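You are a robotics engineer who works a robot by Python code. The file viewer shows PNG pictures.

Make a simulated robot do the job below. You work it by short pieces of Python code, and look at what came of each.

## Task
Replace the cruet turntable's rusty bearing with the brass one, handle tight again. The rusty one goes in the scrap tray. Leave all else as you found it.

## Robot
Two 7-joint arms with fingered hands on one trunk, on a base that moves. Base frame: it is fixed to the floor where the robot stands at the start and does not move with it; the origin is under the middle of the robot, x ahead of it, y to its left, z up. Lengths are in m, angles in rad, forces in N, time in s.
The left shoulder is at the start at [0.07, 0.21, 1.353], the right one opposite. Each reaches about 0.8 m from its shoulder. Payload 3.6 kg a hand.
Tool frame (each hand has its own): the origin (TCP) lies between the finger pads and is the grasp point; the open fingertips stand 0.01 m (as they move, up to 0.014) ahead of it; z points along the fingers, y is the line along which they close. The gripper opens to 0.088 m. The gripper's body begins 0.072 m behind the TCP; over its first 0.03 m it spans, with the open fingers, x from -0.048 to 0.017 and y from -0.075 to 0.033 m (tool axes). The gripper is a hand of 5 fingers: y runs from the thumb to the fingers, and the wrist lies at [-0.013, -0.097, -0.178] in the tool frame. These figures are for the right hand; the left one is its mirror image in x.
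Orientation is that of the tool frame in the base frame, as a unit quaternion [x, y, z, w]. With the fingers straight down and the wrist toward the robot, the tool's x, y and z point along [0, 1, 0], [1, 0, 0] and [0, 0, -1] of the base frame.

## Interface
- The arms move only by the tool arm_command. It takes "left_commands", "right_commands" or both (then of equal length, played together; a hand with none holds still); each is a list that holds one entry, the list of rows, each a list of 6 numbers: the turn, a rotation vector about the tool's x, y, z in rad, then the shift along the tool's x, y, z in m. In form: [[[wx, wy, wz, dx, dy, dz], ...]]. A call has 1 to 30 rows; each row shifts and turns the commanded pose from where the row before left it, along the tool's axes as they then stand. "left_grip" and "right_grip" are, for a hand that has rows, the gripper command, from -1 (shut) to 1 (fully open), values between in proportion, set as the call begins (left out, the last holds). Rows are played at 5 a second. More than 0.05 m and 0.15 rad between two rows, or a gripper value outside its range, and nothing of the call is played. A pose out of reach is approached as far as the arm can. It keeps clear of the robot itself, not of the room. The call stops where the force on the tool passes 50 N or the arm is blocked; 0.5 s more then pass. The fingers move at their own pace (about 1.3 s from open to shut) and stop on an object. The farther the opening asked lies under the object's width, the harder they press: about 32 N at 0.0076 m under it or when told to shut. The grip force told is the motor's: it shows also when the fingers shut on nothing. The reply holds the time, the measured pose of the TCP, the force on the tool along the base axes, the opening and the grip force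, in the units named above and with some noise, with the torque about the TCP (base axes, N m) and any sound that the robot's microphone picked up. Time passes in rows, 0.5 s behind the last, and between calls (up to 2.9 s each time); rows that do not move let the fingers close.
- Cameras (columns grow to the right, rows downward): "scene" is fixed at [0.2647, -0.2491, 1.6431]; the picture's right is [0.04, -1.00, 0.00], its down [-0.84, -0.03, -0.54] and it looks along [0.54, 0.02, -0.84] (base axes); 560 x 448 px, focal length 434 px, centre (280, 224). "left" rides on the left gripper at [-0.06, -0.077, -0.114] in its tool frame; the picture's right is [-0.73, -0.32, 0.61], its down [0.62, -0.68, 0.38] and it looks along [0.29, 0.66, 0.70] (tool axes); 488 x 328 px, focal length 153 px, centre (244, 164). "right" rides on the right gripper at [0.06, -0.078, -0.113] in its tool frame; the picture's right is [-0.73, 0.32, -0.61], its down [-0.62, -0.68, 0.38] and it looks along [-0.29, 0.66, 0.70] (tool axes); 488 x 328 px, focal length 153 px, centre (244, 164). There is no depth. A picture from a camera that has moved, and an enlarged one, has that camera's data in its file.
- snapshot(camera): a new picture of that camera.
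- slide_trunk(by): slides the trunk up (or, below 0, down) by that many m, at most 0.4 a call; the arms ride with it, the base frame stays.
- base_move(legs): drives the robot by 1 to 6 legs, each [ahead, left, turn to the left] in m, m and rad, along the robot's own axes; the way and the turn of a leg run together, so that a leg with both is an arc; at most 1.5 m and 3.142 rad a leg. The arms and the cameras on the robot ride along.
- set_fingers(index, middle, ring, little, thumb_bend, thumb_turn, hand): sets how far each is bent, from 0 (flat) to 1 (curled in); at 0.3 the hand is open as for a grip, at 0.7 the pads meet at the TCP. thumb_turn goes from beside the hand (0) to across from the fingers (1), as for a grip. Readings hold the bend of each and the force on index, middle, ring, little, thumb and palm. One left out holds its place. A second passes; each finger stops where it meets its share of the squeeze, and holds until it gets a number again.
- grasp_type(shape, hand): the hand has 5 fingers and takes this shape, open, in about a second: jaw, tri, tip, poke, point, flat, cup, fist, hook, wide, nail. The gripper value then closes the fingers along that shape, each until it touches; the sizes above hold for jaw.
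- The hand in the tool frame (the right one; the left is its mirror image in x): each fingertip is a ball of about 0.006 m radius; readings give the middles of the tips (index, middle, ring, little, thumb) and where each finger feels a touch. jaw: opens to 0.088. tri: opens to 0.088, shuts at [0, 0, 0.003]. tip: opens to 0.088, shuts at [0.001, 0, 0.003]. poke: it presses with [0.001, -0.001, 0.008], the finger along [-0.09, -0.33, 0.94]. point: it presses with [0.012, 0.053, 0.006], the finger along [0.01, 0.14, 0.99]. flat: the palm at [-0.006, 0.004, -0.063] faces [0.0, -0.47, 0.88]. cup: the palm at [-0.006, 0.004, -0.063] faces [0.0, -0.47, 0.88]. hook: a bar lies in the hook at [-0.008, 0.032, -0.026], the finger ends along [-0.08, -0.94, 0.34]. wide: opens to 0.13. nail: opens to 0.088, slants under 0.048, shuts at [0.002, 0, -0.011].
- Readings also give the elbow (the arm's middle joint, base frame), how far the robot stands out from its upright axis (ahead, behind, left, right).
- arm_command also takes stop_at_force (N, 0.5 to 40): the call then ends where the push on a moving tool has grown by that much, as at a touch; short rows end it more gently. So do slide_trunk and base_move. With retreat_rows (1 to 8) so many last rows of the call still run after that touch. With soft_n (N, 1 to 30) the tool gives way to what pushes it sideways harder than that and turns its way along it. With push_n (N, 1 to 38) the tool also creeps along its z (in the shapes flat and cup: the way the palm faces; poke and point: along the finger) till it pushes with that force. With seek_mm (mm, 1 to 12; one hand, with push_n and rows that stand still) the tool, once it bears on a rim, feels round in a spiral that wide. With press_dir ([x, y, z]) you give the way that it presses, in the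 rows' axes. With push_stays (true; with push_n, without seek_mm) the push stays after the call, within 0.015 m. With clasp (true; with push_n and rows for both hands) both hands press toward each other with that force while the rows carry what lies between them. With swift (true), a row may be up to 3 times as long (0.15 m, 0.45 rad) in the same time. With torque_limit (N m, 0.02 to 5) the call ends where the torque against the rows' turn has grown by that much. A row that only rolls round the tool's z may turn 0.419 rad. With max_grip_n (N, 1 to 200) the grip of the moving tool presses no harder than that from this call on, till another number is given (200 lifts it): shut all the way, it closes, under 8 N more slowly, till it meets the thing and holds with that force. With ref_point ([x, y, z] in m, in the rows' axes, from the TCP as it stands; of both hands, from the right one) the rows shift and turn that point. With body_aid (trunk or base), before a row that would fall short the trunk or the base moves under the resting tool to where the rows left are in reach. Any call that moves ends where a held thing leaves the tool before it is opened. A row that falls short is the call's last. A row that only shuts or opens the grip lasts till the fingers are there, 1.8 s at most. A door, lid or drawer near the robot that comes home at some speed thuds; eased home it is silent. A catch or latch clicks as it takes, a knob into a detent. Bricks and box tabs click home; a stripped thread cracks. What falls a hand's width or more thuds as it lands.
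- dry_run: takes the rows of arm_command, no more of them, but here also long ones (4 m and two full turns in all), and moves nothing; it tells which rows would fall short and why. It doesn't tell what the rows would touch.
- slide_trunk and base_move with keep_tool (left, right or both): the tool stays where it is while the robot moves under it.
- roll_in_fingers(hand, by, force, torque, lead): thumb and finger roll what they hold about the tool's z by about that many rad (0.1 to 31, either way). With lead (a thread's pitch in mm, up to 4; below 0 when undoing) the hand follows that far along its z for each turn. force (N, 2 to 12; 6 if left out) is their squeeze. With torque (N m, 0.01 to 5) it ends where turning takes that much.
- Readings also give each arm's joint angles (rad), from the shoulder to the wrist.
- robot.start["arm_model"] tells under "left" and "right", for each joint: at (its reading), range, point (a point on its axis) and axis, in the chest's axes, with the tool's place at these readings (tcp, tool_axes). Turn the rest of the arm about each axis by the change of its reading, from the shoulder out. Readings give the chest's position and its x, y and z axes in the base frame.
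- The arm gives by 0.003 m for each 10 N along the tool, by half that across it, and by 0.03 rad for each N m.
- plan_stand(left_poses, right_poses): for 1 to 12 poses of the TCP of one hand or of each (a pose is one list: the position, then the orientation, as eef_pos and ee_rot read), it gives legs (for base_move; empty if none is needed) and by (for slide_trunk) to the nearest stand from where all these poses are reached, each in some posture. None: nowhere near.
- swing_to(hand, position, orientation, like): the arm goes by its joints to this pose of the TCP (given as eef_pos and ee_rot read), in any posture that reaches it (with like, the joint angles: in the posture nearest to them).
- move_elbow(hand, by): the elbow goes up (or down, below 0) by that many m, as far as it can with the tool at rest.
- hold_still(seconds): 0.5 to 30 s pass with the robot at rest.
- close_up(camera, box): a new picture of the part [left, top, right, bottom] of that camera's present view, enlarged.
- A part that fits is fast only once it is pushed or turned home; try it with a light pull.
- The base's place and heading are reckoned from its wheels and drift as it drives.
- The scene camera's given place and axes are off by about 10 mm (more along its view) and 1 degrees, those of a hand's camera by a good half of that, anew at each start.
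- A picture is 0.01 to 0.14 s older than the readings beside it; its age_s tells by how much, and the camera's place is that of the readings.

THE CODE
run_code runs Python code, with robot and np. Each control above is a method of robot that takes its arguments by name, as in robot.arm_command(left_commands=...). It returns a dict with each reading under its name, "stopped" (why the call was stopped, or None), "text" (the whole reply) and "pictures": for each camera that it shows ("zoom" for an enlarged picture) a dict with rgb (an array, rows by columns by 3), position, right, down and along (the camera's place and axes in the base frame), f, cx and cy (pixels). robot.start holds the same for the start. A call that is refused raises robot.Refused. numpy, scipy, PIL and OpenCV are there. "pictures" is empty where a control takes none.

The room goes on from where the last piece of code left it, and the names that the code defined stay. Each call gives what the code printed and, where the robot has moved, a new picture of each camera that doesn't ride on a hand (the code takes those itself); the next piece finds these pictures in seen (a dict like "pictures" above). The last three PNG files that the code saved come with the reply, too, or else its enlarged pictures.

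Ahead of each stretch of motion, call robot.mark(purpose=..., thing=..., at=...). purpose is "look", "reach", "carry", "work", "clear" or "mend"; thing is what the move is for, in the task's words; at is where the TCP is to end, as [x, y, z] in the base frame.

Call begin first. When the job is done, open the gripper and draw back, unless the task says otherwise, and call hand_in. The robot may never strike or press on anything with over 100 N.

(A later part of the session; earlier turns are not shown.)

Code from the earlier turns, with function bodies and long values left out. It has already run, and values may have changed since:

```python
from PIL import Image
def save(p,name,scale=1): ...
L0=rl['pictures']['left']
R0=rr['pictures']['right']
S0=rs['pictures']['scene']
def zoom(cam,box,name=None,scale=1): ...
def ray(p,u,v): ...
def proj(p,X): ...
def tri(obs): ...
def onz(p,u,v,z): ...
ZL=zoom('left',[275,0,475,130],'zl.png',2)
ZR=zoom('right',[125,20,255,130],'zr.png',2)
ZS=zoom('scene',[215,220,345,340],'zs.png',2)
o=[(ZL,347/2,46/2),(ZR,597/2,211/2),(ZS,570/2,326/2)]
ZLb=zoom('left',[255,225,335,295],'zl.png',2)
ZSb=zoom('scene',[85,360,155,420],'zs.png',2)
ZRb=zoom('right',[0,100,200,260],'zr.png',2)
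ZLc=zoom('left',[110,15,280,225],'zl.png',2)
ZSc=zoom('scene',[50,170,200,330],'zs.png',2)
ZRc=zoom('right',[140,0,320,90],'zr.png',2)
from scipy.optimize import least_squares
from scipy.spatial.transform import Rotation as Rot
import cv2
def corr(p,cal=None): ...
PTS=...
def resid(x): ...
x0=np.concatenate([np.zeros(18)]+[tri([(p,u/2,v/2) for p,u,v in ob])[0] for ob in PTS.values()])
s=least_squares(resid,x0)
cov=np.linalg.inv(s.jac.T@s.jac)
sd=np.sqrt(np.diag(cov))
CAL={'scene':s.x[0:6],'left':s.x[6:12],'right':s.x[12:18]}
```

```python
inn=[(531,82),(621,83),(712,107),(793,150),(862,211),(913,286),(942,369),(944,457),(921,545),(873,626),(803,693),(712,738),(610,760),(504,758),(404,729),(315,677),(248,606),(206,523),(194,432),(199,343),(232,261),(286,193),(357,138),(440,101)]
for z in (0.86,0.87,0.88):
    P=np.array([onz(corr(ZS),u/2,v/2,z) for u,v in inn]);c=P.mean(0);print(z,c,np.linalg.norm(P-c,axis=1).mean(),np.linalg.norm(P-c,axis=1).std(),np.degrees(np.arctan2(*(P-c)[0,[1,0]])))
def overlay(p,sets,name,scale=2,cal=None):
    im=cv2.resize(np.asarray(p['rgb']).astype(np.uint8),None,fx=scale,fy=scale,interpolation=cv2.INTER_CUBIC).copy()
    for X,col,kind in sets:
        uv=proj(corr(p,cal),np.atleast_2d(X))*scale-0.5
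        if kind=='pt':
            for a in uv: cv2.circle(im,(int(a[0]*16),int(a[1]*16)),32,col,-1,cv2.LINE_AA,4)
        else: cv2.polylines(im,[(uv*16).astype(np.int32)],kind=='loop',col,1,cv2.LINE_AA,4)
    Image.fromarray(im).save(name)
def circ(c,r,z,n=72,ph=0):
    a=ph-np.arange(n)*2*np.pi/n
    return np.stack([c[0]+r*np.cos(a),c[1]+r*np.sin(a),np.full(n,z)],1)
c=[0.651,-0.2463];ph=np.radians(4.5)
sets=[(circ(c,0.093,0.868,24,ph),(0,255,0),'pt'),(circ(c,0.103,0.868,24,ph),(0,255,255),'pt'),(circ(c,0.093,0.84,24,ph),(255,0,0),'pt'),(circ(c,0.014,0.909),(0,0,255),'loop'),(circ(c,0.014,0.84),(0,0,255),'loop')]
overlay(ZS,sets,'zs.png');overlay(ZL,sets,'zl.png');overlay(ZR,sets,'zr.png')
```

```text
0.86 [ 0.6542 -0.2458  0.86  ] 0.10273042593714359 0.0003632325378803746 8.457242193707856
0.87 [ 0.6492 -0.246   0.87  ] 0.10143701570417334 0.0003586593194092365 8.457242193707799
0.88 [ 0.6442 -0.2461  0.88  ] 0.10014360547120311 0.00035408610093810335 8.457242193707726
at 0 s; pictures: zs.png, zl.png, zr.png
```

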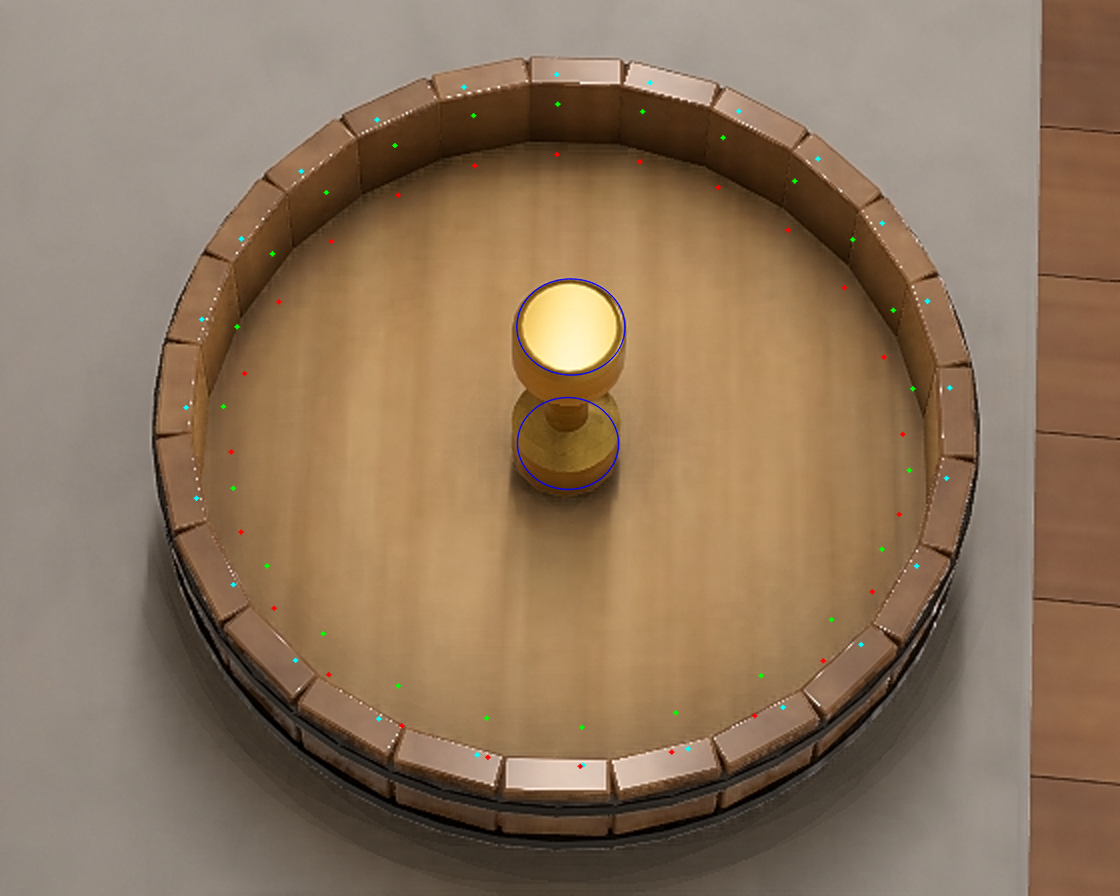

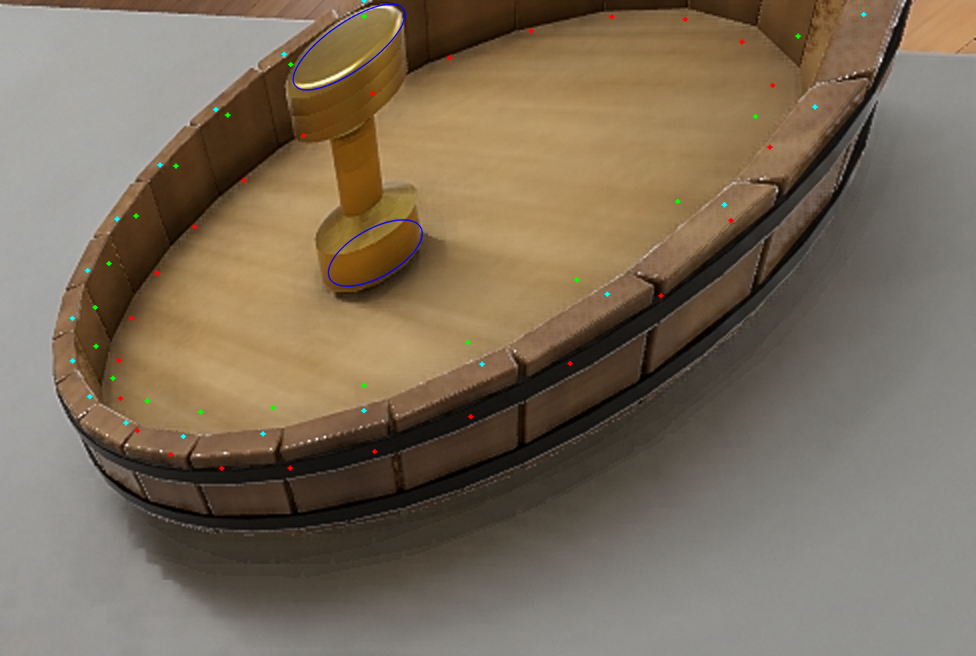

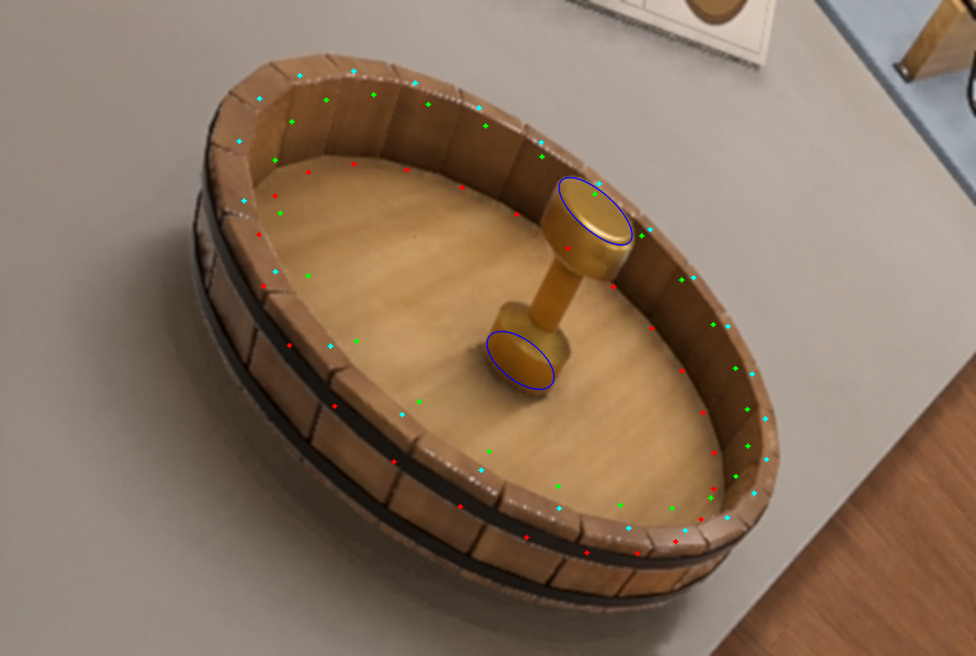

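```python
TOP=[(ZS,u,v) for u,v in inn]+[(ZL,u,v) for u,v in [(636,272),(507,349),(387,402),(284,428),(200,435),(139,427),(100,403),(78,370),(737,178),(815,85)]]+[(ZR,u,v) for u,v in [(292,292),(352,366),(426,432),(505,481),(582,514),(646,530),(700,528),(733,510),(257,217),(247,157),(258,112),(291,84)]]
FLO=[(ZS,u,v) for u,v in [(531,141),(620,143),(706,165),(785,206),(850,265),(440,159),(360,194),(293,248)]]+[(ZR,u,v) for u,v in [(500,203),(439,174),(380,157),(325,155),(278,167)]]+[(ZL,u,v) for u,v in [(685,9),(757,25),(604,12),(515,31),(427,64),(220,195),(170,245),(131,297),(107,350)]]
BAL=[(ZLb,u,v) for u,v in [(418,195),(485,200),(547,254),(578,340),(562,422),(505,465),(432,452),(374,391),(351,309),(367,236)]]+[(ZSb,u,v) for u,v in [(428,335),(388,428),(405,519),(476,572),(574,564),(659,498),(699,403)]]
PTS.pop('bh')
def nearest(p,X,u,v,cal=None):
    return int(np.argmin(np.linalg.norm(proj(corr(p,cal),X)-np.array([u/2,v/2]),axis=1)))
t0=np.array([0.651,-0.246,0.867,0.102,np.radians(8.46),0.838])
iT=[nearest(p,circ(t0,t0[3],t0[2],24,t0[4]),u,v) for p,u,v in TOP]
iF=[nearest(p,circ(t0,t0[3],t0[5],24,t0[4]),u,v) for p,u,v in FLO]
Pb=np.array([onz(corr(p),u/2,v/2,0.815) for p,u,v in BAL]);cb=Pb[:10].mean(0);print(cb,np.linalg.norm(Pb-cb,axis=1))
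b0=np.array([cb[0],cb[1],0.815,0.02,np.arctan2(*(Pb[0]-cb)[[1,0]])])
cs=onz(corr(ZSb),544/2,415/2,0.815)
iB=list(range(10))+[int(np.argmin(np.linalg.norm(circ(cs,b0[3],b0[2],10,b0[4])-q,axis=1))) for q in Pb[10:]];print(iT,iF,iB,cs)
n0=18+3*len(PTS)
def resid2(x):
    r=[resid(x[:n0])];cal={'scene':x[0:6],'left':x[6:12],'right':x[12:18]}
    t=x[n0:n0+6];b=x[n0+6:n0+11]
    A=circ(t,t[3],t[2],24,t[4]);B=circ(t,t[3],t[5],24,t[4]);C=circ(b,b[3],b[2],10,b[4])
    for O,I,X in((TOP,iT,A),(FLO,iF,B),(BAL,iB,C)):
        for (p,u,v),i in zip(O,I): r.append((proj(corr(p,cal),X[i])-np.array([u/2,v/2]))/1.5)
    r.append((x[18:20]-t[:2])/.0005)
    r.append([(b[2]-x[23]-0.012)/.004])
    return np.concatenate(r)
x0=np.concatenate([s.x[:n0],t0,b0])
s2=least_squares(resid2,x0,loss='soft_l1');x=s2.x
sd=np.sqrt(np.diag(np.linalg.inv(s2.jac.T@s2.jac)))
print(s2.cost,x[:18].reshape(3,6),sd[:18].reshape(3,6))
for i,n in enumerate(PTS):print(n,x[18+3*i:21+3*i],sd[18+3*i:21+3*i])
print('tub',x[n0:n0+6],sd[n0:n0+6]);print('bear',x[n0+6:],sd[n0+6:])
CAL={'scene':x[0:6],'left':x[6:12],'right':x[12:18]};t=x[n0:n0+6];b=x[n0+6:]
sets=[(circ(t,t[3],t[2],24,t[4]),(0,255,0),'pt'),(circ(t,t[3]+.009,t[2]),(0,255,255),'loop'),(circ(t,t[3]+.009,t[5]-.008),(0,255,255),'loop'),(circ(t,t[3],t[5],24,t[4]),(255,0,0),'pt'),(circ(t,0.015,x[20]-.003),(0,0,255),'loop'),(circ(t,0.015,x[20]-.018),(0,0,255),'loop'),(circ(t,0.015,t[5]),(0,0,255),'loop'),(circ(t,0.015,t[5]+.018),(0,0,255),'loop')]
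overlay(ZL,sets,'zl.png');overlay(ZR,sets,'zr.png')
overlay(ZLb,[(circ(b,.03,b[2]-.001),(0,0,255),'loop'),(circ(b,.03,b[2]-.013),(0,255,0),'loop'),(circ(b,.007,b[2]-.001),(0,0,255),'loop'),(circ(b,.007,b[2]-.013),(0,255,0),'loop')],'zs.png')
```

```text
[0.4303 0.0421 0.815 ] [0.0184 0.0185 0.0185 0.0184 0.0184 0.0184 0.0185 0.0185 0.0184 0.0185 0.0191 0.0207 0.0216 0.0216 0.0206 0.019  0.0174]
[0, 1, 2, 3, 4, 5, 6, 7, 8, 9, 10, 11, 12, 13, 14, 15, 16, 17, 18, 19, 20, 21, 22, 23, 13, 14, 15, 16, 17, 18, 19, 20, 12, 11, 14, 13, 12, 11, 10, 9, 8, 7, 15, 16, 17, 18] [0, 1, 2, 3, 4, 23, 22, 21, 22, 21, 20, 19, 18, 7, 8, 6, 5, 4, 1, 0, 23, 22] [0, 1, 2, 3, 4, 5, 6, 7, 8, 9, 8, 7, 6, 5, 4, 3, 2] [0.4279 0.0434 0.815 ]
29.187195513464022 [[ 0.0039 -0.0003 -0.0139  0.007   0.0061 -0.0154]
 [ 0.0068 -0.0005  0.0024  0.0021  0.004   0.0062]
 [-0.0015 -0.0049 -0.0034  0.0047  0.002  -0.0063]] [[0.0047 0.0049 0.011  0.0039 0.0045 0.0054]
 [0.0052 0.0034 0.0041 0.0042 0.0036 0.0049]
 [0.0033 0.0058 0.0042 0.0046 0.0037 0.0052]]
htop [ 0.6527 -0.2477  0.9084] [0.0061 0.0046 0.0058]
cA [0.8321 0.0198 0.7992] [0.0097 0.0065 0.008 ]
cB [ 1.228  -0.1306  0.7995] [0.018  0.0069 0.008 ]
cC [0.8855 0.1593 1.0596] [0.0109 0.0086 0.0048]
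cD [1.2768 0.005  1.0594] [0.0191 0.0081 0.0049]
tfr [ 1.4611 -0.4194  0.7964] [0.0234 0.0094 0.0083]
screw [ 1.5605 -0.1746  0.7982] [0.0262 0.0084 0.0089]
tub [ 0.6529 -0.2476  0.8662  0.1022  0.1502  0.834 ] [0.0061 0.0046 0.0064 0.002  0.006  0.0069]
bear [ 0.4299  0.0436  0.8084  0.019  -0.186 ] [0.004  0.0062 0.0079 0.0004 0.0081]
at 0 s; pictures: zl.png, zr.png, zs.png
```

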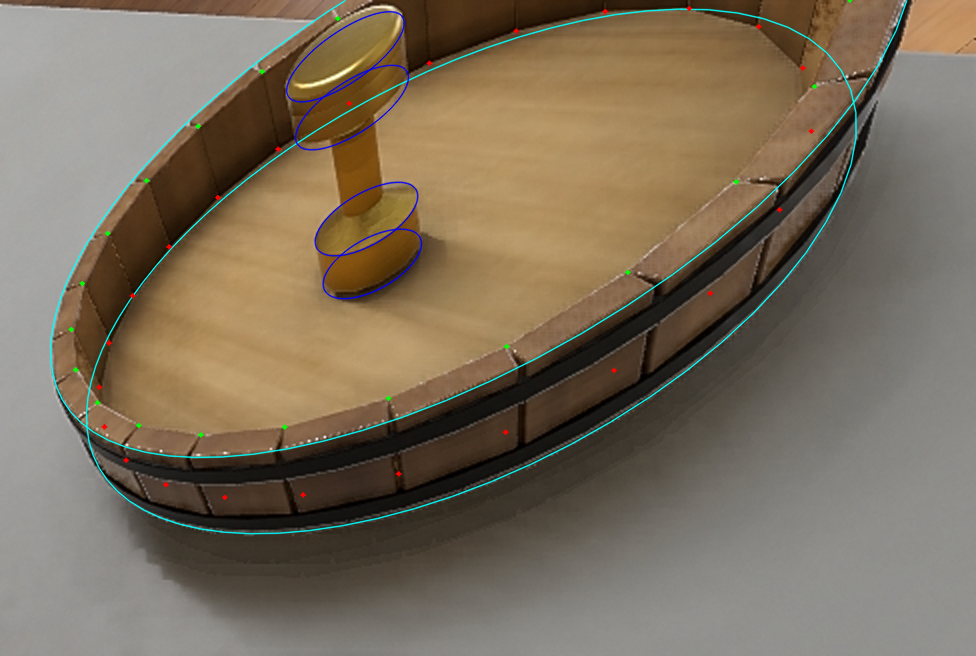

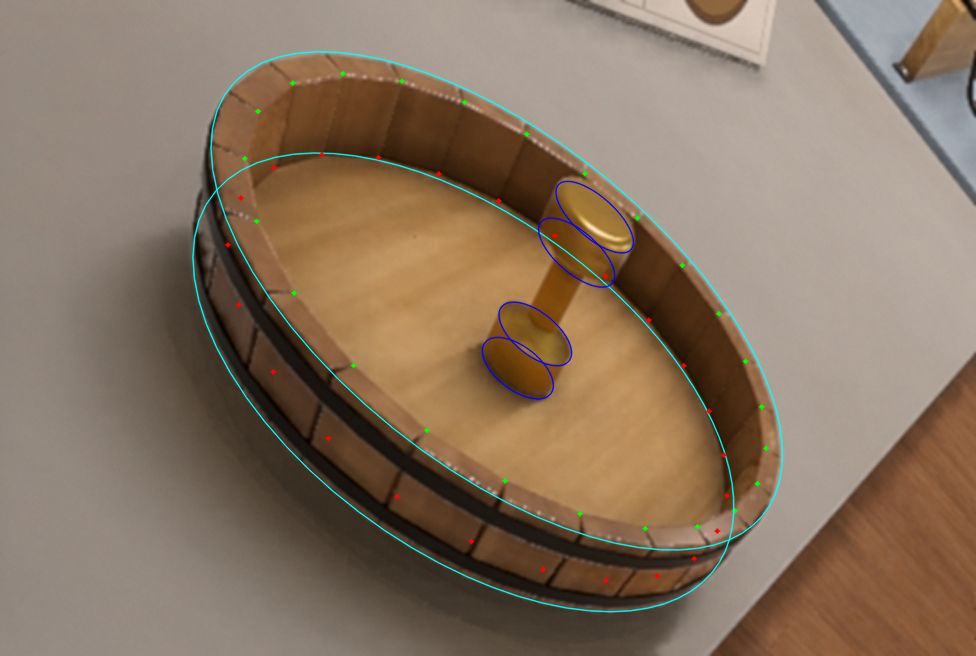

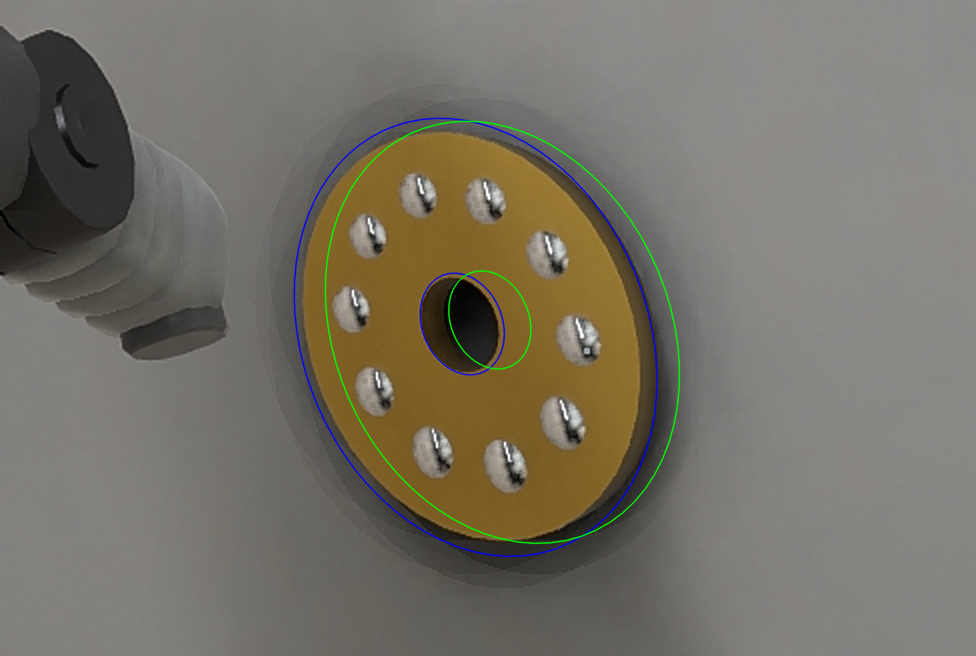

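```python
AM=robot.start['arm_model']
def fk(h,q):
    m=AM[h];R=np.eye(3);t=np.zeros(3);pts=[]
    for i in range(7):
        a=np.array(m['axis'][i]);a/=np.linalg.norm(a);p=np.array(m['point'][i])
        pts.append(R@p+t)
        Ri=Rot.from_rotvec(a*(q[i]-m['at'][i])).as_matrix()
        t=R@(p-Ri@p)+t;R=R@Ri
    return R@np.array(m['tcp'])+t,R@np.array(m['tool_axes']).T,np.array(pts)
def ik(h,pos,R,chest,q0=None,n=6,seed=0):
    rg=np.array(AM[h]['range']);rng=np.random.default_rng(seed);best=None
    for k in range(n):
        qi=np.array(AM[h]['at'] if q0 is None else q0)
        if k: qi=rng.uniform(rg[:,0]*.7,rg[:,1]*.7)
        qi=np.clip(qi,rg[:,0]+.051,rg[:,1]-.051)
        def f(q):
            p,Rq,_=fk(h,q)
            return np.concatenate([(p+chest-pos)*10,Rot.from_matrix(Rq@R.T).as_rotvec(),0.003*(q-rg.mean(1))/(rg[:,1]-rg[:,0])])
        s=least_squares(f,qi,bounds=(rg[:,0]+.05,rg[:,1]-.05),max_nfev=60)
        if best is None or s.cost<best.cost: best=s
        if best.cost<1e-5: break
    return best.x,np.linalg.norm(best.fun[:3])/10,np.linalg.norm(best.fun[3:6])
def Rdown(yaw,tilt=0,pitch=0):
    # yaw: heading of tool y in base; tilt about tool y; pitch about tool x
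    R0=np.array([[0,1,0],[1,0,0],[0,0,-1.]])
    return Rot.from_euler('z',yaw).as_matrix()@R0@Rot.from_euler('y',tilt).as_matrix()@Rot.from_euler('x',pitch).as_matrix()
def pose(p,R): return list(map(float,p))+list(map(float,Rot.from_matrix(R).as_quat()))
ZT=0.80
print('table corners/edges:')
for (u,v) in [(690,500),(683,890),(90,848),(560,888),(130,490)]: print(onz(corr(S0),u/2,v/2,ZT))
print('near right corner',onz(corr(ZRb),566/2,528/2,ZT),'leg foot',onz(corr(ZRb),485/2,555/2,0),onz(corr(ZRb),450/2,537/2,0),onz(corr(ZRb),12/2,275/2,0),onz(corr(ZRb),68/2,247/2,0))
print('tray',[onz(corr(ZSc),u/2,v/2,0.835) for u,v in[(305,448),(695,408),(675,768),(252,810)]],tri([(corr(ZSc),690/2,415/2),(corr(ZLc),597/2,395/2)]))
print('wall',[onz(corr(S0),u/2,v/2,ZT) for u,v in[(185,345),(20,715)]])
C=np.array([0.653,-0.2476])
for az in (90,70,55,45):
  for tl in (0,0.4,0.7):
    a=np.radians(az);u=np.array([-np.cos(a),np.sin(a)])
    pl=np.r_[C+0.105*u,0.85];pr=np.r_[C-0.105*u,0.85]
    Rl=Rdown(-a,tl);Rr=Rdown(np.pi-a,-tl)
    print(az,tl,Rl[:,2],Rr[:,2],robot.plan_stand(left_poses=[pose(pl,Rl)],right_poses=[pose(pr,Rr)]))
```

```text
table corners/edges:
[ 0.7534 -0.3895  0.8   ]
[ 0.3552 -0.3692  0.8   ]
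[0.3634 0.1629 0.8   ]
[ 0.3515 -0.2605  0.8   ]
[0.7319 0.2446 0.8   ]
near right corner [ 0.34   -0.3659  0.8   ] leg foot [ 0.368 -0.342  0.   ] [ 0.3679 -0.2966  0.    ] [0.3941 0.1985 0.    ] [0.4387 0.1983 0.    ]
tray [array([0.7019, 0.1894, 0.835 ]), array([0.7278, 0.0439, 0.835 ]), array([0.5797, 0.0196, 0.835 ]), array([0.5565, 0.1644, 0.835 ])] (array([0.7315, 0.0489, 0.8226]), [0.0007501441993830823, 0.0007501441993831586])
wall [array([0.9449, 0.2426, 0.8   ]), array([0.477 , 0.2708, 0.8   ])]
90 0 [ 0.  0. -1.] [ 0.  0. -1.] {'stopped': None, 'text': 'legs: [[0.15, -0.075, 0.0]]\nby: -0.3', 'legs': [[0.15, -0.075, 0.0]], 'by': -0.3, 'pictures': {}}
90 0.4 [ 0.3894  0.     -0.9211] [ 0.3894 -0.     -0.9211] {'stopped': None, 'text': 'legs: [[0.15, -0.075, 0.0]]\nby: -0.1', 'legs': [[0.15, -0.075, 0.0]], 'by': -0.1, 'pictures': {}}
90 0.7 [ 0.6442  0.     -0.7648] [ 0.6442 -0.     -0.7648] {'stopped': None, 'text': 'legs: [[0.075, -0.075, 0.0]]\nby: -0.2', 'legs': [[0.075, -0.075, 0.0]], 'by': -0.2, 'pictures': {}}
70 0 [ 0.  0. -1.] [ 0.  0. -1.] {'stopped': None, 'text': 'legs: [[0.15, -0.075, 0.0], [0.0, 0.0, 0.262]]\nby: -0.3', 'legs': [[0.15, -0.075, 0.0], [0.0, 0.0, 0.262]], 'by': -0.3, 'pictures': {}}
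70 0.4 [ 0.3659  0.1332 -0.9211] [ 0.3659  0.1332 -0.9211] {'stopped': None, 'text': 'legs: [[0.15, -0.075, 0.0]]\nby: -0.3', 'legs': [[0.15, -0.075, 0.0]], 'by': -0.3, 'pictures': {}}
70 0.7 [ 0.6054  0.2203 -0.7648] [ 0.6054  0.2203 -0.7648] {'stopped': None, 'text': 'legs: [[0.15, -0.075, 0.0]]\nby: -0.2', 'legs': [[0.15, -0.075, 0.0]], 'by': -0.2, 'pictures': {}}
55 0 [ 0.  0. -1.] [ 0.  0. -1.] {'stopped': None, 'text': 'legs: [[0.15, -0.075, 0.0], [0.0, 0.0, 0.524]]\nby: -0.3', 'legs': [[0.15, -0.075, 0.0], [0.0, 0.0, 0.524]], 'by': -0.3, 'pictures': {}}
55 0.4 [ 0.319   0.2234 -0.9211] [ 0.319   0.2234 -0.9211] {'stopped': None, 'text': 'legs: [[0.15, -0.075, 0.0], [0.0, 0.0, 0.262]]\nby: -0.3', 'legs': [[0.15, -0.075, 0.0], [0.0, 0.0, 0.262]], 'by': -0.3, 'pictures': {}}
55 0.7 [ 0.5277  0.3695 -0.7648] [ 0.5277  0.3695 -0.7648] {'stopped': None, 'text': 'legs: [[0.15, -0.075, 0.0], [0.0, 0.0, 0.262]]\nby: -0.3', 'legs': [[0.15, -0.075, 0.0], [0.0, 0.0, 0.262]], 'by': -0.3, 'pictures': {}}
45 0 [ 0.  0. -1.] [ 0.  0. -1.] {'stopped': None, 'text': 'legs: [[0.6, -0.6, 0.0], [0.0, 0.0, 0.262]]\nby: -0.2', 'legs': [[0.6, -0.6, 0.0], [0.0, 0.0, 0.262]], 'by': -0.2, 'pictures': {}}
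45 0.4 [ 0.2754  0.2754 -0.9211] [ 0.2754  0.2754 -0.9211] {'stopped': None, 'text': 'legs: [[0.15, -0.075, 0.0], [0.0, 0.0, 0.262]]\nby: -0.3', 'legs': [[0.15, -0.075, 0.0], [0.0, 0.0, 0.262]], 'by': -0.3, 'pictures': {}}
45 0.7 [ 0.4555  0.4555 -0.7648] [ 0.4555  0.4555 -0.7648] {'stopped': None, 'text': 'legs: [[0.15, -0.075, 0.0], [0.0, 0.0, 0.262]]\nby: -0.3', 'legs': [[0.15, -0.075, 0.0], [0.0, 0.0, 0.262]], 'by': -0.3, 'pictures': {}}
at 0 s; pictures: scene
```

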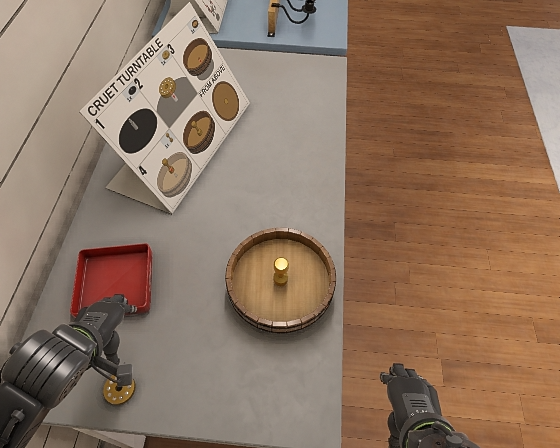

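```python
ZLd=zoom('left',[300,230,488,328],'zl.png',2);ZLd['cam']='left'
ZRd=zoom('right',[0,130,200,328],'zr.png',2);ZRd['cam']='right'
for z in (0.0,0.2):
    overlay(ZRd,[(circ([0,0],0.267,0.1)[np.r_[60:72,0:20]],(0,255,0),'line'),(circ([0,0],0.267,0.25)[np.r_[60:72,0:20]],(255,0,0),'line')],'zr.png')
    overlay(ZLd,[(circ([0,0],0.267,0.1)[np.r_[60:72,0:10]],(0,255,0),'line'),(circ([0,0],0.267,0.25)[np.r_[60:72,0:10]],(255,0,0),'line')],'zl.png')
```

```text
at 0 s; pictures: zr.png, zl.png
```

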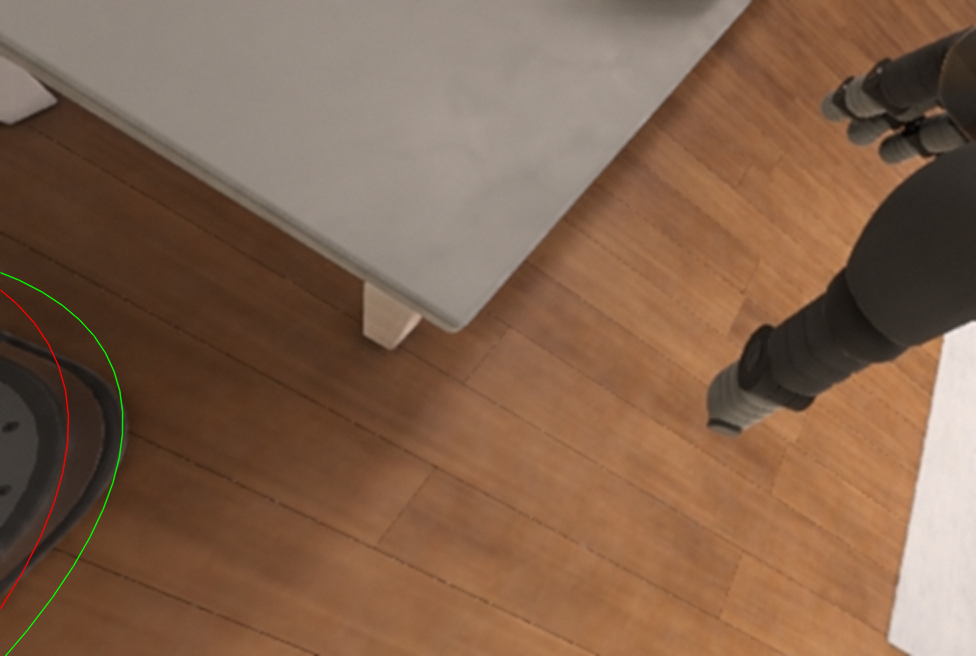

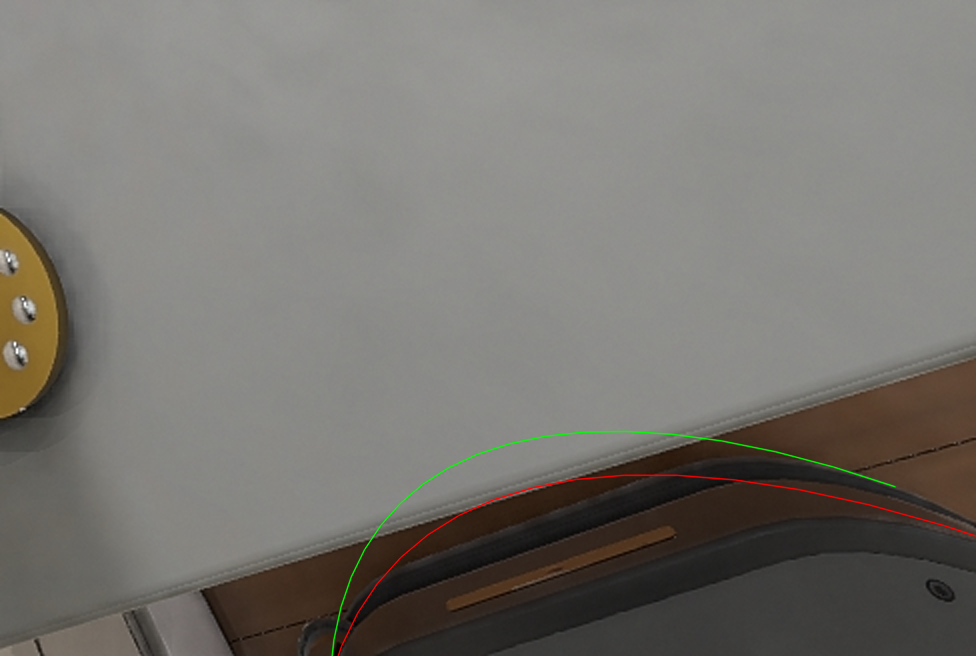

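```python
print([onz(corr(ZLd),u/2,v/2,0.1) for u,v in [(400,566),(560,508),(690,465),(800,462),(900,492)]])
import time
def chk(h,p,R,chest):
    q,e,er=ik(h,np.array(p),R,chest,n=3)
    rg=np.array(AM[h]['range']);m=np.minimum(q-rg[:,0],rg[:,1]-q)
    return f"e{e*1000:.0f} el{q[3]:.2f} w{q[5]:+.2f} m{m.min():.2f}@{m.argmin()} ez{fk(h,q)[2][3][2]+chest[2]:.2f}"
T2=np.array([0.45,-0.22])
def poses(tl):
    return [('Rh','right',[*C,0.90],Rdown(0)),('Rh+','right',[*C,0.90],Rdown(0.4)),('Lh','left',[*C,0.90],Rdown(-0.6)),('Lb','left',[*C,0.82],Rdown(-0.6)),
     ('Lt','left',[C[0],C[1]+.105,.85],Rdown(-np.pi/2,tl)),('Rt','right',[C[0],C[1]-.105,.85],Rdown(np.pi/2,-tl)),
     ('Lt2','left',[T2[0],T2[1]+.105,.825],Rdown(-np.pi/2,tl)),('Rt2','right',[T2[0],T2[1]-.105,.825],Rdown(np.pi/2,-tl)),
     ('Ltray','left',[.63,.09,.82],Rdown(0)),('Lbr','left',[.43,.044,.806],Rdown(-0.3)),('Lpark','left',[.73,-.06,.865],Rdown(-0.3)),('Rpark','right',[.73,-.06,.865],Rdown(0.5))]
t0_=time.time()
for bx,by,dz in [(0.11,-0.18,-0.12),(0.11,-0.18,-0.2)]:
    ch=np.array([bx+.0034,by-.003,1.3516+dz]);print(bx,by,dz)
    for n,h,p,R in poses(0.35): print('  ',n,chk(h,p,R,ch))
print(time.time()-t0_)
```

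```text
[array([0.228 , 0.0971, 0.1   ]), array([ 0.2279, -0.022 ,  0.1   ]), array([ 0.226 , -0.1076,  0.1   ]), array([ 0.2111, -0.1594,  0.1   ]), array([ 0.1863, -0.1885,  0.1   ])]
0.11 -0.18 -0.12
   Rh e0 el1.76 w-1.36 m0.05@5 ez1.08
   Rh+ e0 el1.75 w-1.11 m0.31@5 ez1.08
   Lh e0 el1.50 w-1.34 m0.07@5 ez0.99
   Lb e0 el1.32 w-1.09 m0.32@5 ez0.98
   Lt e0 el1.50 w-0.88 m0.53@5 ez1.04
   Rt e0 el1.51 w-0.63 m0.79@5 ez1.13
   Lt2 e0 el2.19 w-0.97 m0.32@3 ez0.99
   Rt2 e0 el2.20 w+0.66 m0.32@3 ez1.07
   Ltray e0 el1.75 w-1.19 m0.23@5 ez0.95
   Lbr e0 el2.29 w-0.91 m0.22@3 ez1.03
   Lpark e0 el1.37 w-1.23 m0.18@5 ez0.98
   Rpark e0 el0.77 w-0.83 m0.28@1 ez1.10
0.11 -0.18 -0.2
   Rh e0 el1.86 w-1.36 m0.05@5 ez1.10
   Rh+ e0 el1.85 w-1.16 m0.25@5 ez1.07
   Lh e0 el1.60 w-1.33 m0.09@5 ez1.01
   Lb e0 el1.50 w-1.34 m0.07@5 ez0.91
   Lt e0 el1.65 w-1.18 m0.24@5 ez0.96
   Rt e0 el1.66 w-0.86 m0.55@5 ez1.05
   Lt2 e0 el2.39 w-1.22 m0.12@3 ez0.91
   Rt2 e0 el2.40 w-0.35 m0.05@0 ez1.23
   Ltray e0 el1.92 w-1.33 m0.08@5 ez0.92
   Lbr e7 el2.46 w-1.30 m0.05@3 ez0.90
   Lpark e0 el1.51 w-1.34 m0.08@5 ez0.95
   Rpark e0 el0.98 w-1.07 m0.33@1 ez1.04
5.7334136962890625
at 0 s; pictures: none, as the robot has not moved
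```

```python
for bx,by,dz in [(0.10,-0.18,0),(0.08,-0.18,-0.06),(0.10,-0.18,-0.05)]:
    ch=np.array([bx+.0034,by-.003,1.3516+dz]);print(bx,by,dz)
    for n,h,p,R in poses(0.35): print('  ',n,chk(h,p,R,ch))
```

```text
0.1 -0.18 0
   Rh e0 el1.43 w-1.13 m0.29@5 ez1.11
   Rh+ e0 el1.42 w-0.87 m0.54@5 ez1.14
   Lh e0 el1.13 w-0.94 m0.36@1 ez1.10
   Lb e0 el0.71 w-0.58 m0.32@1 ez1.12
   Lt e0 el1.03 w-0.78 m0.63@5 ez1.11
   Rt e0 el1.04 w+0.54 m0.88@5 ez1.19
   Lt2 e0 el1.76 w-0.70 m0.71@5 ez1.08
   Rt2 e0 el1.77 w+0.55 m0.75@3 ez1.13
   Ltray e0 el1.30 w-0.78 m0.63@5 ez1.07
   Lbr e0 el1.84 w-0.60 m0.67@3 ez1.11
   Lpark e0 el0.89 w-0.79 m0.48@1 ez1.11
   Rpark e19 el0.19 w-0.31 m0.05@1 ez1.19
0.08 -0.18 -0.06
   Rh e0 el1.50 w-1.27 m0.15@5 ez1.06
   Rh+ e0 el1.49 w-1.00 m0.41@5 ez1.10
   Lh e0 el1.22 w-1.12 m0.28@1 ez1.05
   Lb e0 el0.92 w-0.81 m0.32@1 ez1.06
   Lt e0 el1.16 w-0.91 m0.51@5 ez1.07
   Rt e0 el1.17 w+0.52 m0.82@2 ez1.18
   Lt2 e0 el1.93 w-0.74 m0.59@3 ez1.06
   Rt2 e0 el1.93 w+0.54 m0.58@3 ez1.11
   Ltray e0 el1.44 w-0.96 m0.45@5 ez1.02
   Lbr e0 el2.03 w-0.89 m0.49@3 ez1.02
   Lpark e0 el1.01 w-0.97 m0.45@5 ez1.06
   Rpark e10 el0.21 w-0.43 m0.05@1 ez1.16
0.1 -0.18 -0.05
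   Rh e0 el1.57 w-1.27 m0.15@5 ez1.07
   Rh+ e0 el1.56 w-0.99 m0.42@5 ez1.11
   Lh e0 el1.29 w-1.11 m0.30@5 ez1.05
   Lb e0 el1.01 w-0.83 m0.35@1 ez1.05
   Lt e0 el1.24 w-0.88 m0.54@5 ez1.07
   Rt e0 el1.25 w+0.49 m0.87@2 ez1.18
   Lt2 e0 el1.95 w-0.71 m0.57@3 ez1.06
   Rt2 e0 el1.95 w+0.61 m0.56@3 ez1.10
   Ltray e0 el1.50 w-0.95 m0.47@5 ez1.02
   Lbr e0 el2.03 w-0.82 m0.48@3 ez1.04
   Lpark e0 el1.11 w-0.98 m0.43@5 ez1.06
   Rpark e4 el0.23 w-0.47 m0.05@1 ez1.17
at 0 s; pictures: none, as the robot has not moved
```

```python
ST={}
def show(r,hs=('left','right')):
    ST.update({k:v for k,v in r.items() if k not in('pictures','text')})
    print('t',r.get('time_s'),'stopped:',r.get('stopped'))
    for h in hs:
        print(h,'pos',r[h+'_eef_pos'],'rot',r[h+'_ee_rot'],'F',r[h+'_contact_force'],'T',r[h+'_torque'],'open',r[h+'_opening'],'grip',r[h+'_finger_force'])
    known=('time_s','left_','right_','trunk travel','robot x','stands out','chest')
    for l in r['text'].split('\n'):
        if not l.startswith(known): print('  |',l)
robot.mark(purpose='reach',thing='handle of the cruet turntable',at=[0.576,-0.197,0.959])
r=robot.base_move(legs=[[0.10,-0.20,0.0]]);print(r['text']);ST.update(r)
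```

```text
time_s: 2.2
left_eef_pos: [0.5751, -0.1916, 0.9606]
left_ee_rot: [0.707, 0.707, 0.0, -0.002]
left_contact_force: [-0.1, -0.2, 0.5]
left_torque: [0.02, 0.01, 0.0]
left_opening: 0.088
left_finger_force: 0.0
left_shape: jaw
left_bend: [0.3, 0.3, 0.3, 0.3, 0.3, 0.97]
left_finger forces: [0.0, 0.0, 0.1, 0.1, 0.0, 0.1]
left_fingertips: [[-0.0055, 0.0482, 0.0018], [0.0085, 0.0506, 0.0028], [0.0233, 0.0498, -0.0003], [0.0354, 0.0482, -0.0152], [0.0004, -0.05, 0.0012]]
left_joint angles: [0.155, -0.091, -0.559, 1.777, -0.328, -1.401, 0.529]
left_elbow: [0.2392, -0.027, 1.056]
right_eef_pos: [0.4827, -0.6158, 0.9719]
right_ee_rot: [0.706, 0.708, 0.0, -0.003]
right_contact_force: [-0.5, -0.4, 0.3]
right_torque: [-0.02, -0.04, 0.02]
right_opening: 0.0878
right_finger_force: 0.0
right_shape: jaw
right_bend: [0.3, 0.3, 0.3, 0.3, 0.3, 0.97]
right_finger forces: [0.1, 0.1, 0.1, 0.1, 0.0, 0.0]
right_fingertips: [[0.0045, 0.0487, 0.0026], [-0.0095, 0.0498, 0.0025], [-0.0227, 0.0496, 0.0003], [-0.0359, 0.0481, -0.0158], [0.0004, -0.0502, 0.0015]]
right_joint angles: [-0.531, 1.738, -0.333, 2.018, 0.152, -0.386, 1.59]
right_elbow: [0.2135, -0.7055, 1.3756]
trunk travel left (down, up): [-0.889, 0.051]
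robot x, y, heading: [0.0981, -0.1946, -0.001]
stands out: [0.542, 0.267, 0.267, 0.586]
chest position: [0.1004, -0.199, 1.3524]
chest axes: [[1.0, 0.0024, -0.0025], [-0.0024, 1.0, 0.0034], [0.0026, -0.0034, 1.0]]
at 2 s; pictures: scene
```

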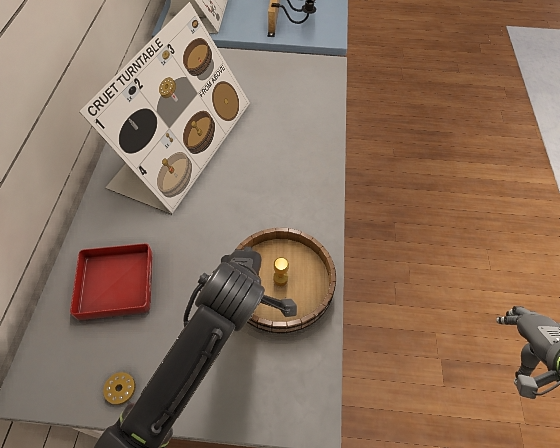

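```python
def zoom(cam,box,name=None,scale=2):
    p=robot.close_up(camera=cam,box=[int(round(b)) for b in box])['pictures']['zoom'];p['cam']=cam
    if name: save(p,name,scale)
    return p
def snap(cam,name=None,scale=2):
    p=robot.snapshot(camera=cam)['pictures'][cam];p['cam']=cam
    if name: save(p,name,scale)
    return p
L1=snap('left','l.png');R1=snap('right','r.png')
ZS1=zoom('scene',[60,230,170,420],'zs.png')
```

```text
at 2 s; pictures: l.png, r.png, zs.png
```

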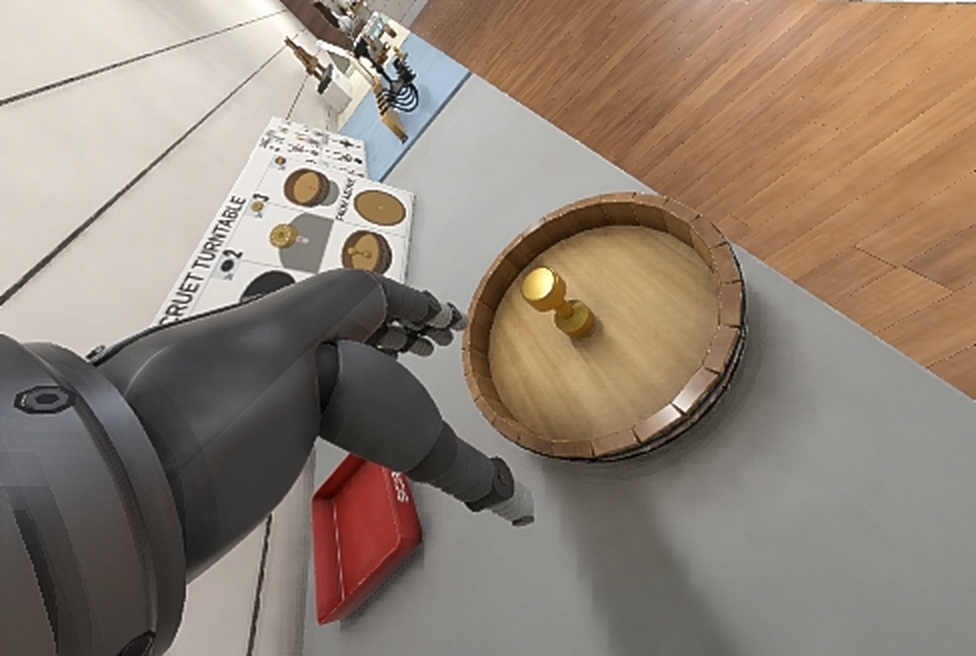

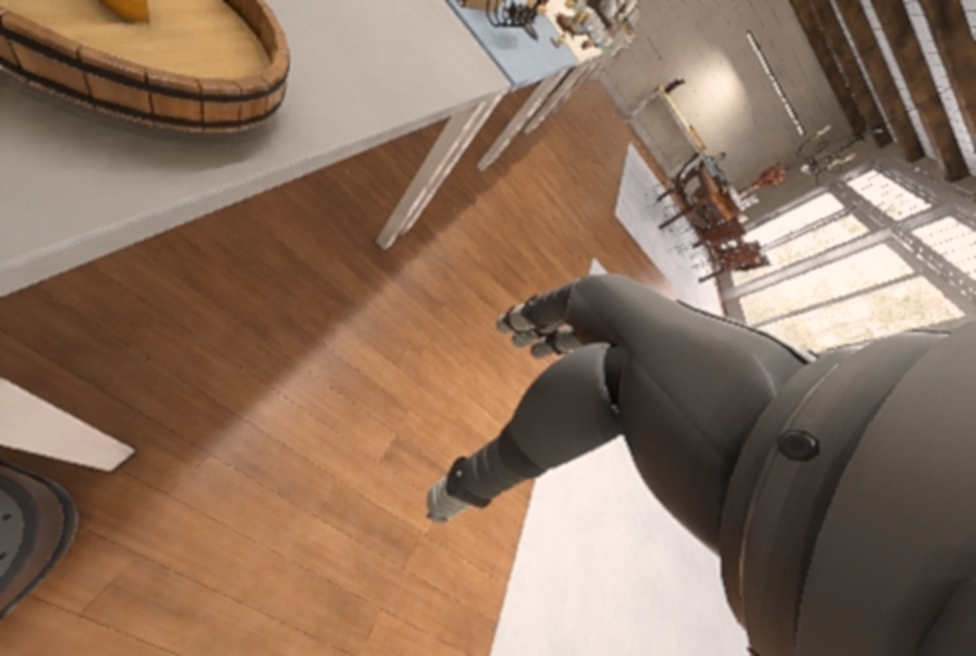

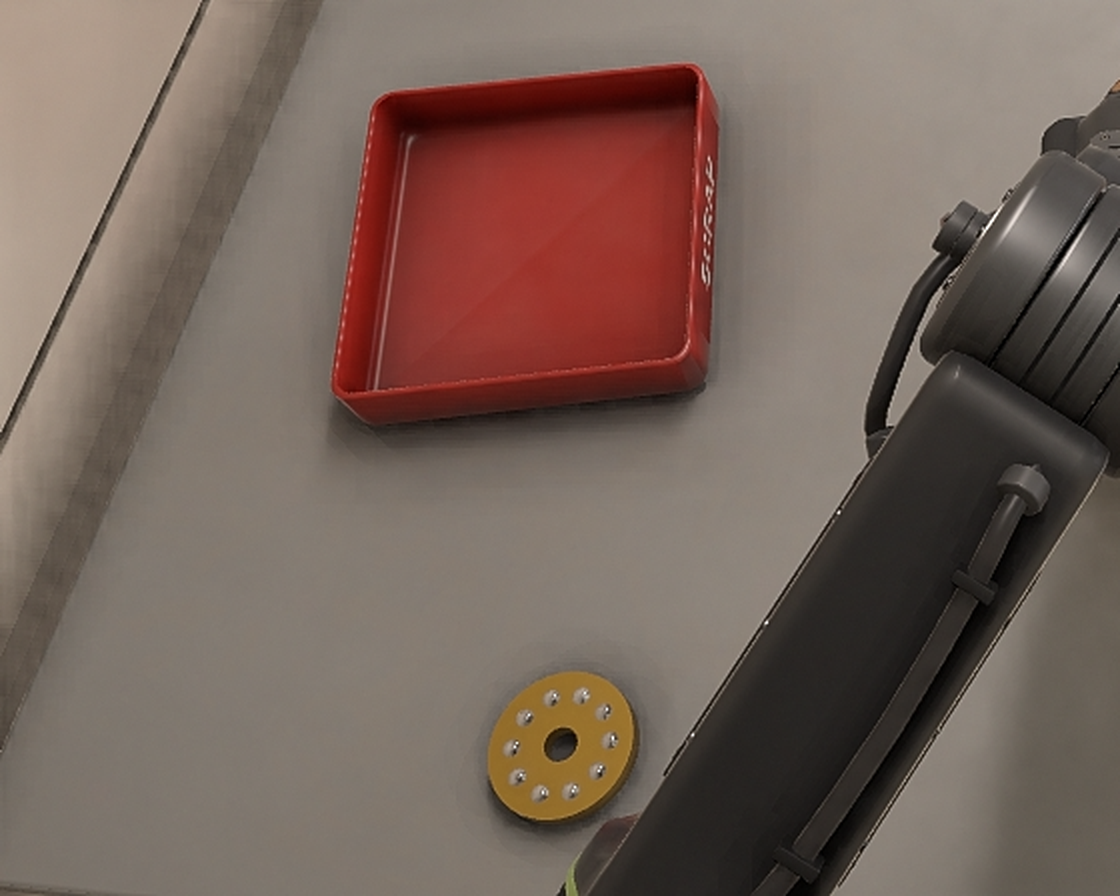

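```python
ZL1=zoom('left',[225,90,380,238]);ZR1=zoom('right',[0,0,160,85])
def tubsets(t,ht): return [(circ(t,t[3],t[2],24,t[4]),(0,255,0),'pt'),(circ(t,t[3],t[5],24,t[4]),(255,0,0),'pt'),(circ(t,0.0125,ht),(0,0,255),'loop')]
overlay(ZL1,tubsets(t,x[20]),'zl.png',3);overlay(ZR1,tubsets(t,x[20]),'zr.png')
ZL1c=zoom('left',[120,25,245,135],'zc.png')
```

```text
at 2 s; pictures: zl.png, zr.png, zc.png
```

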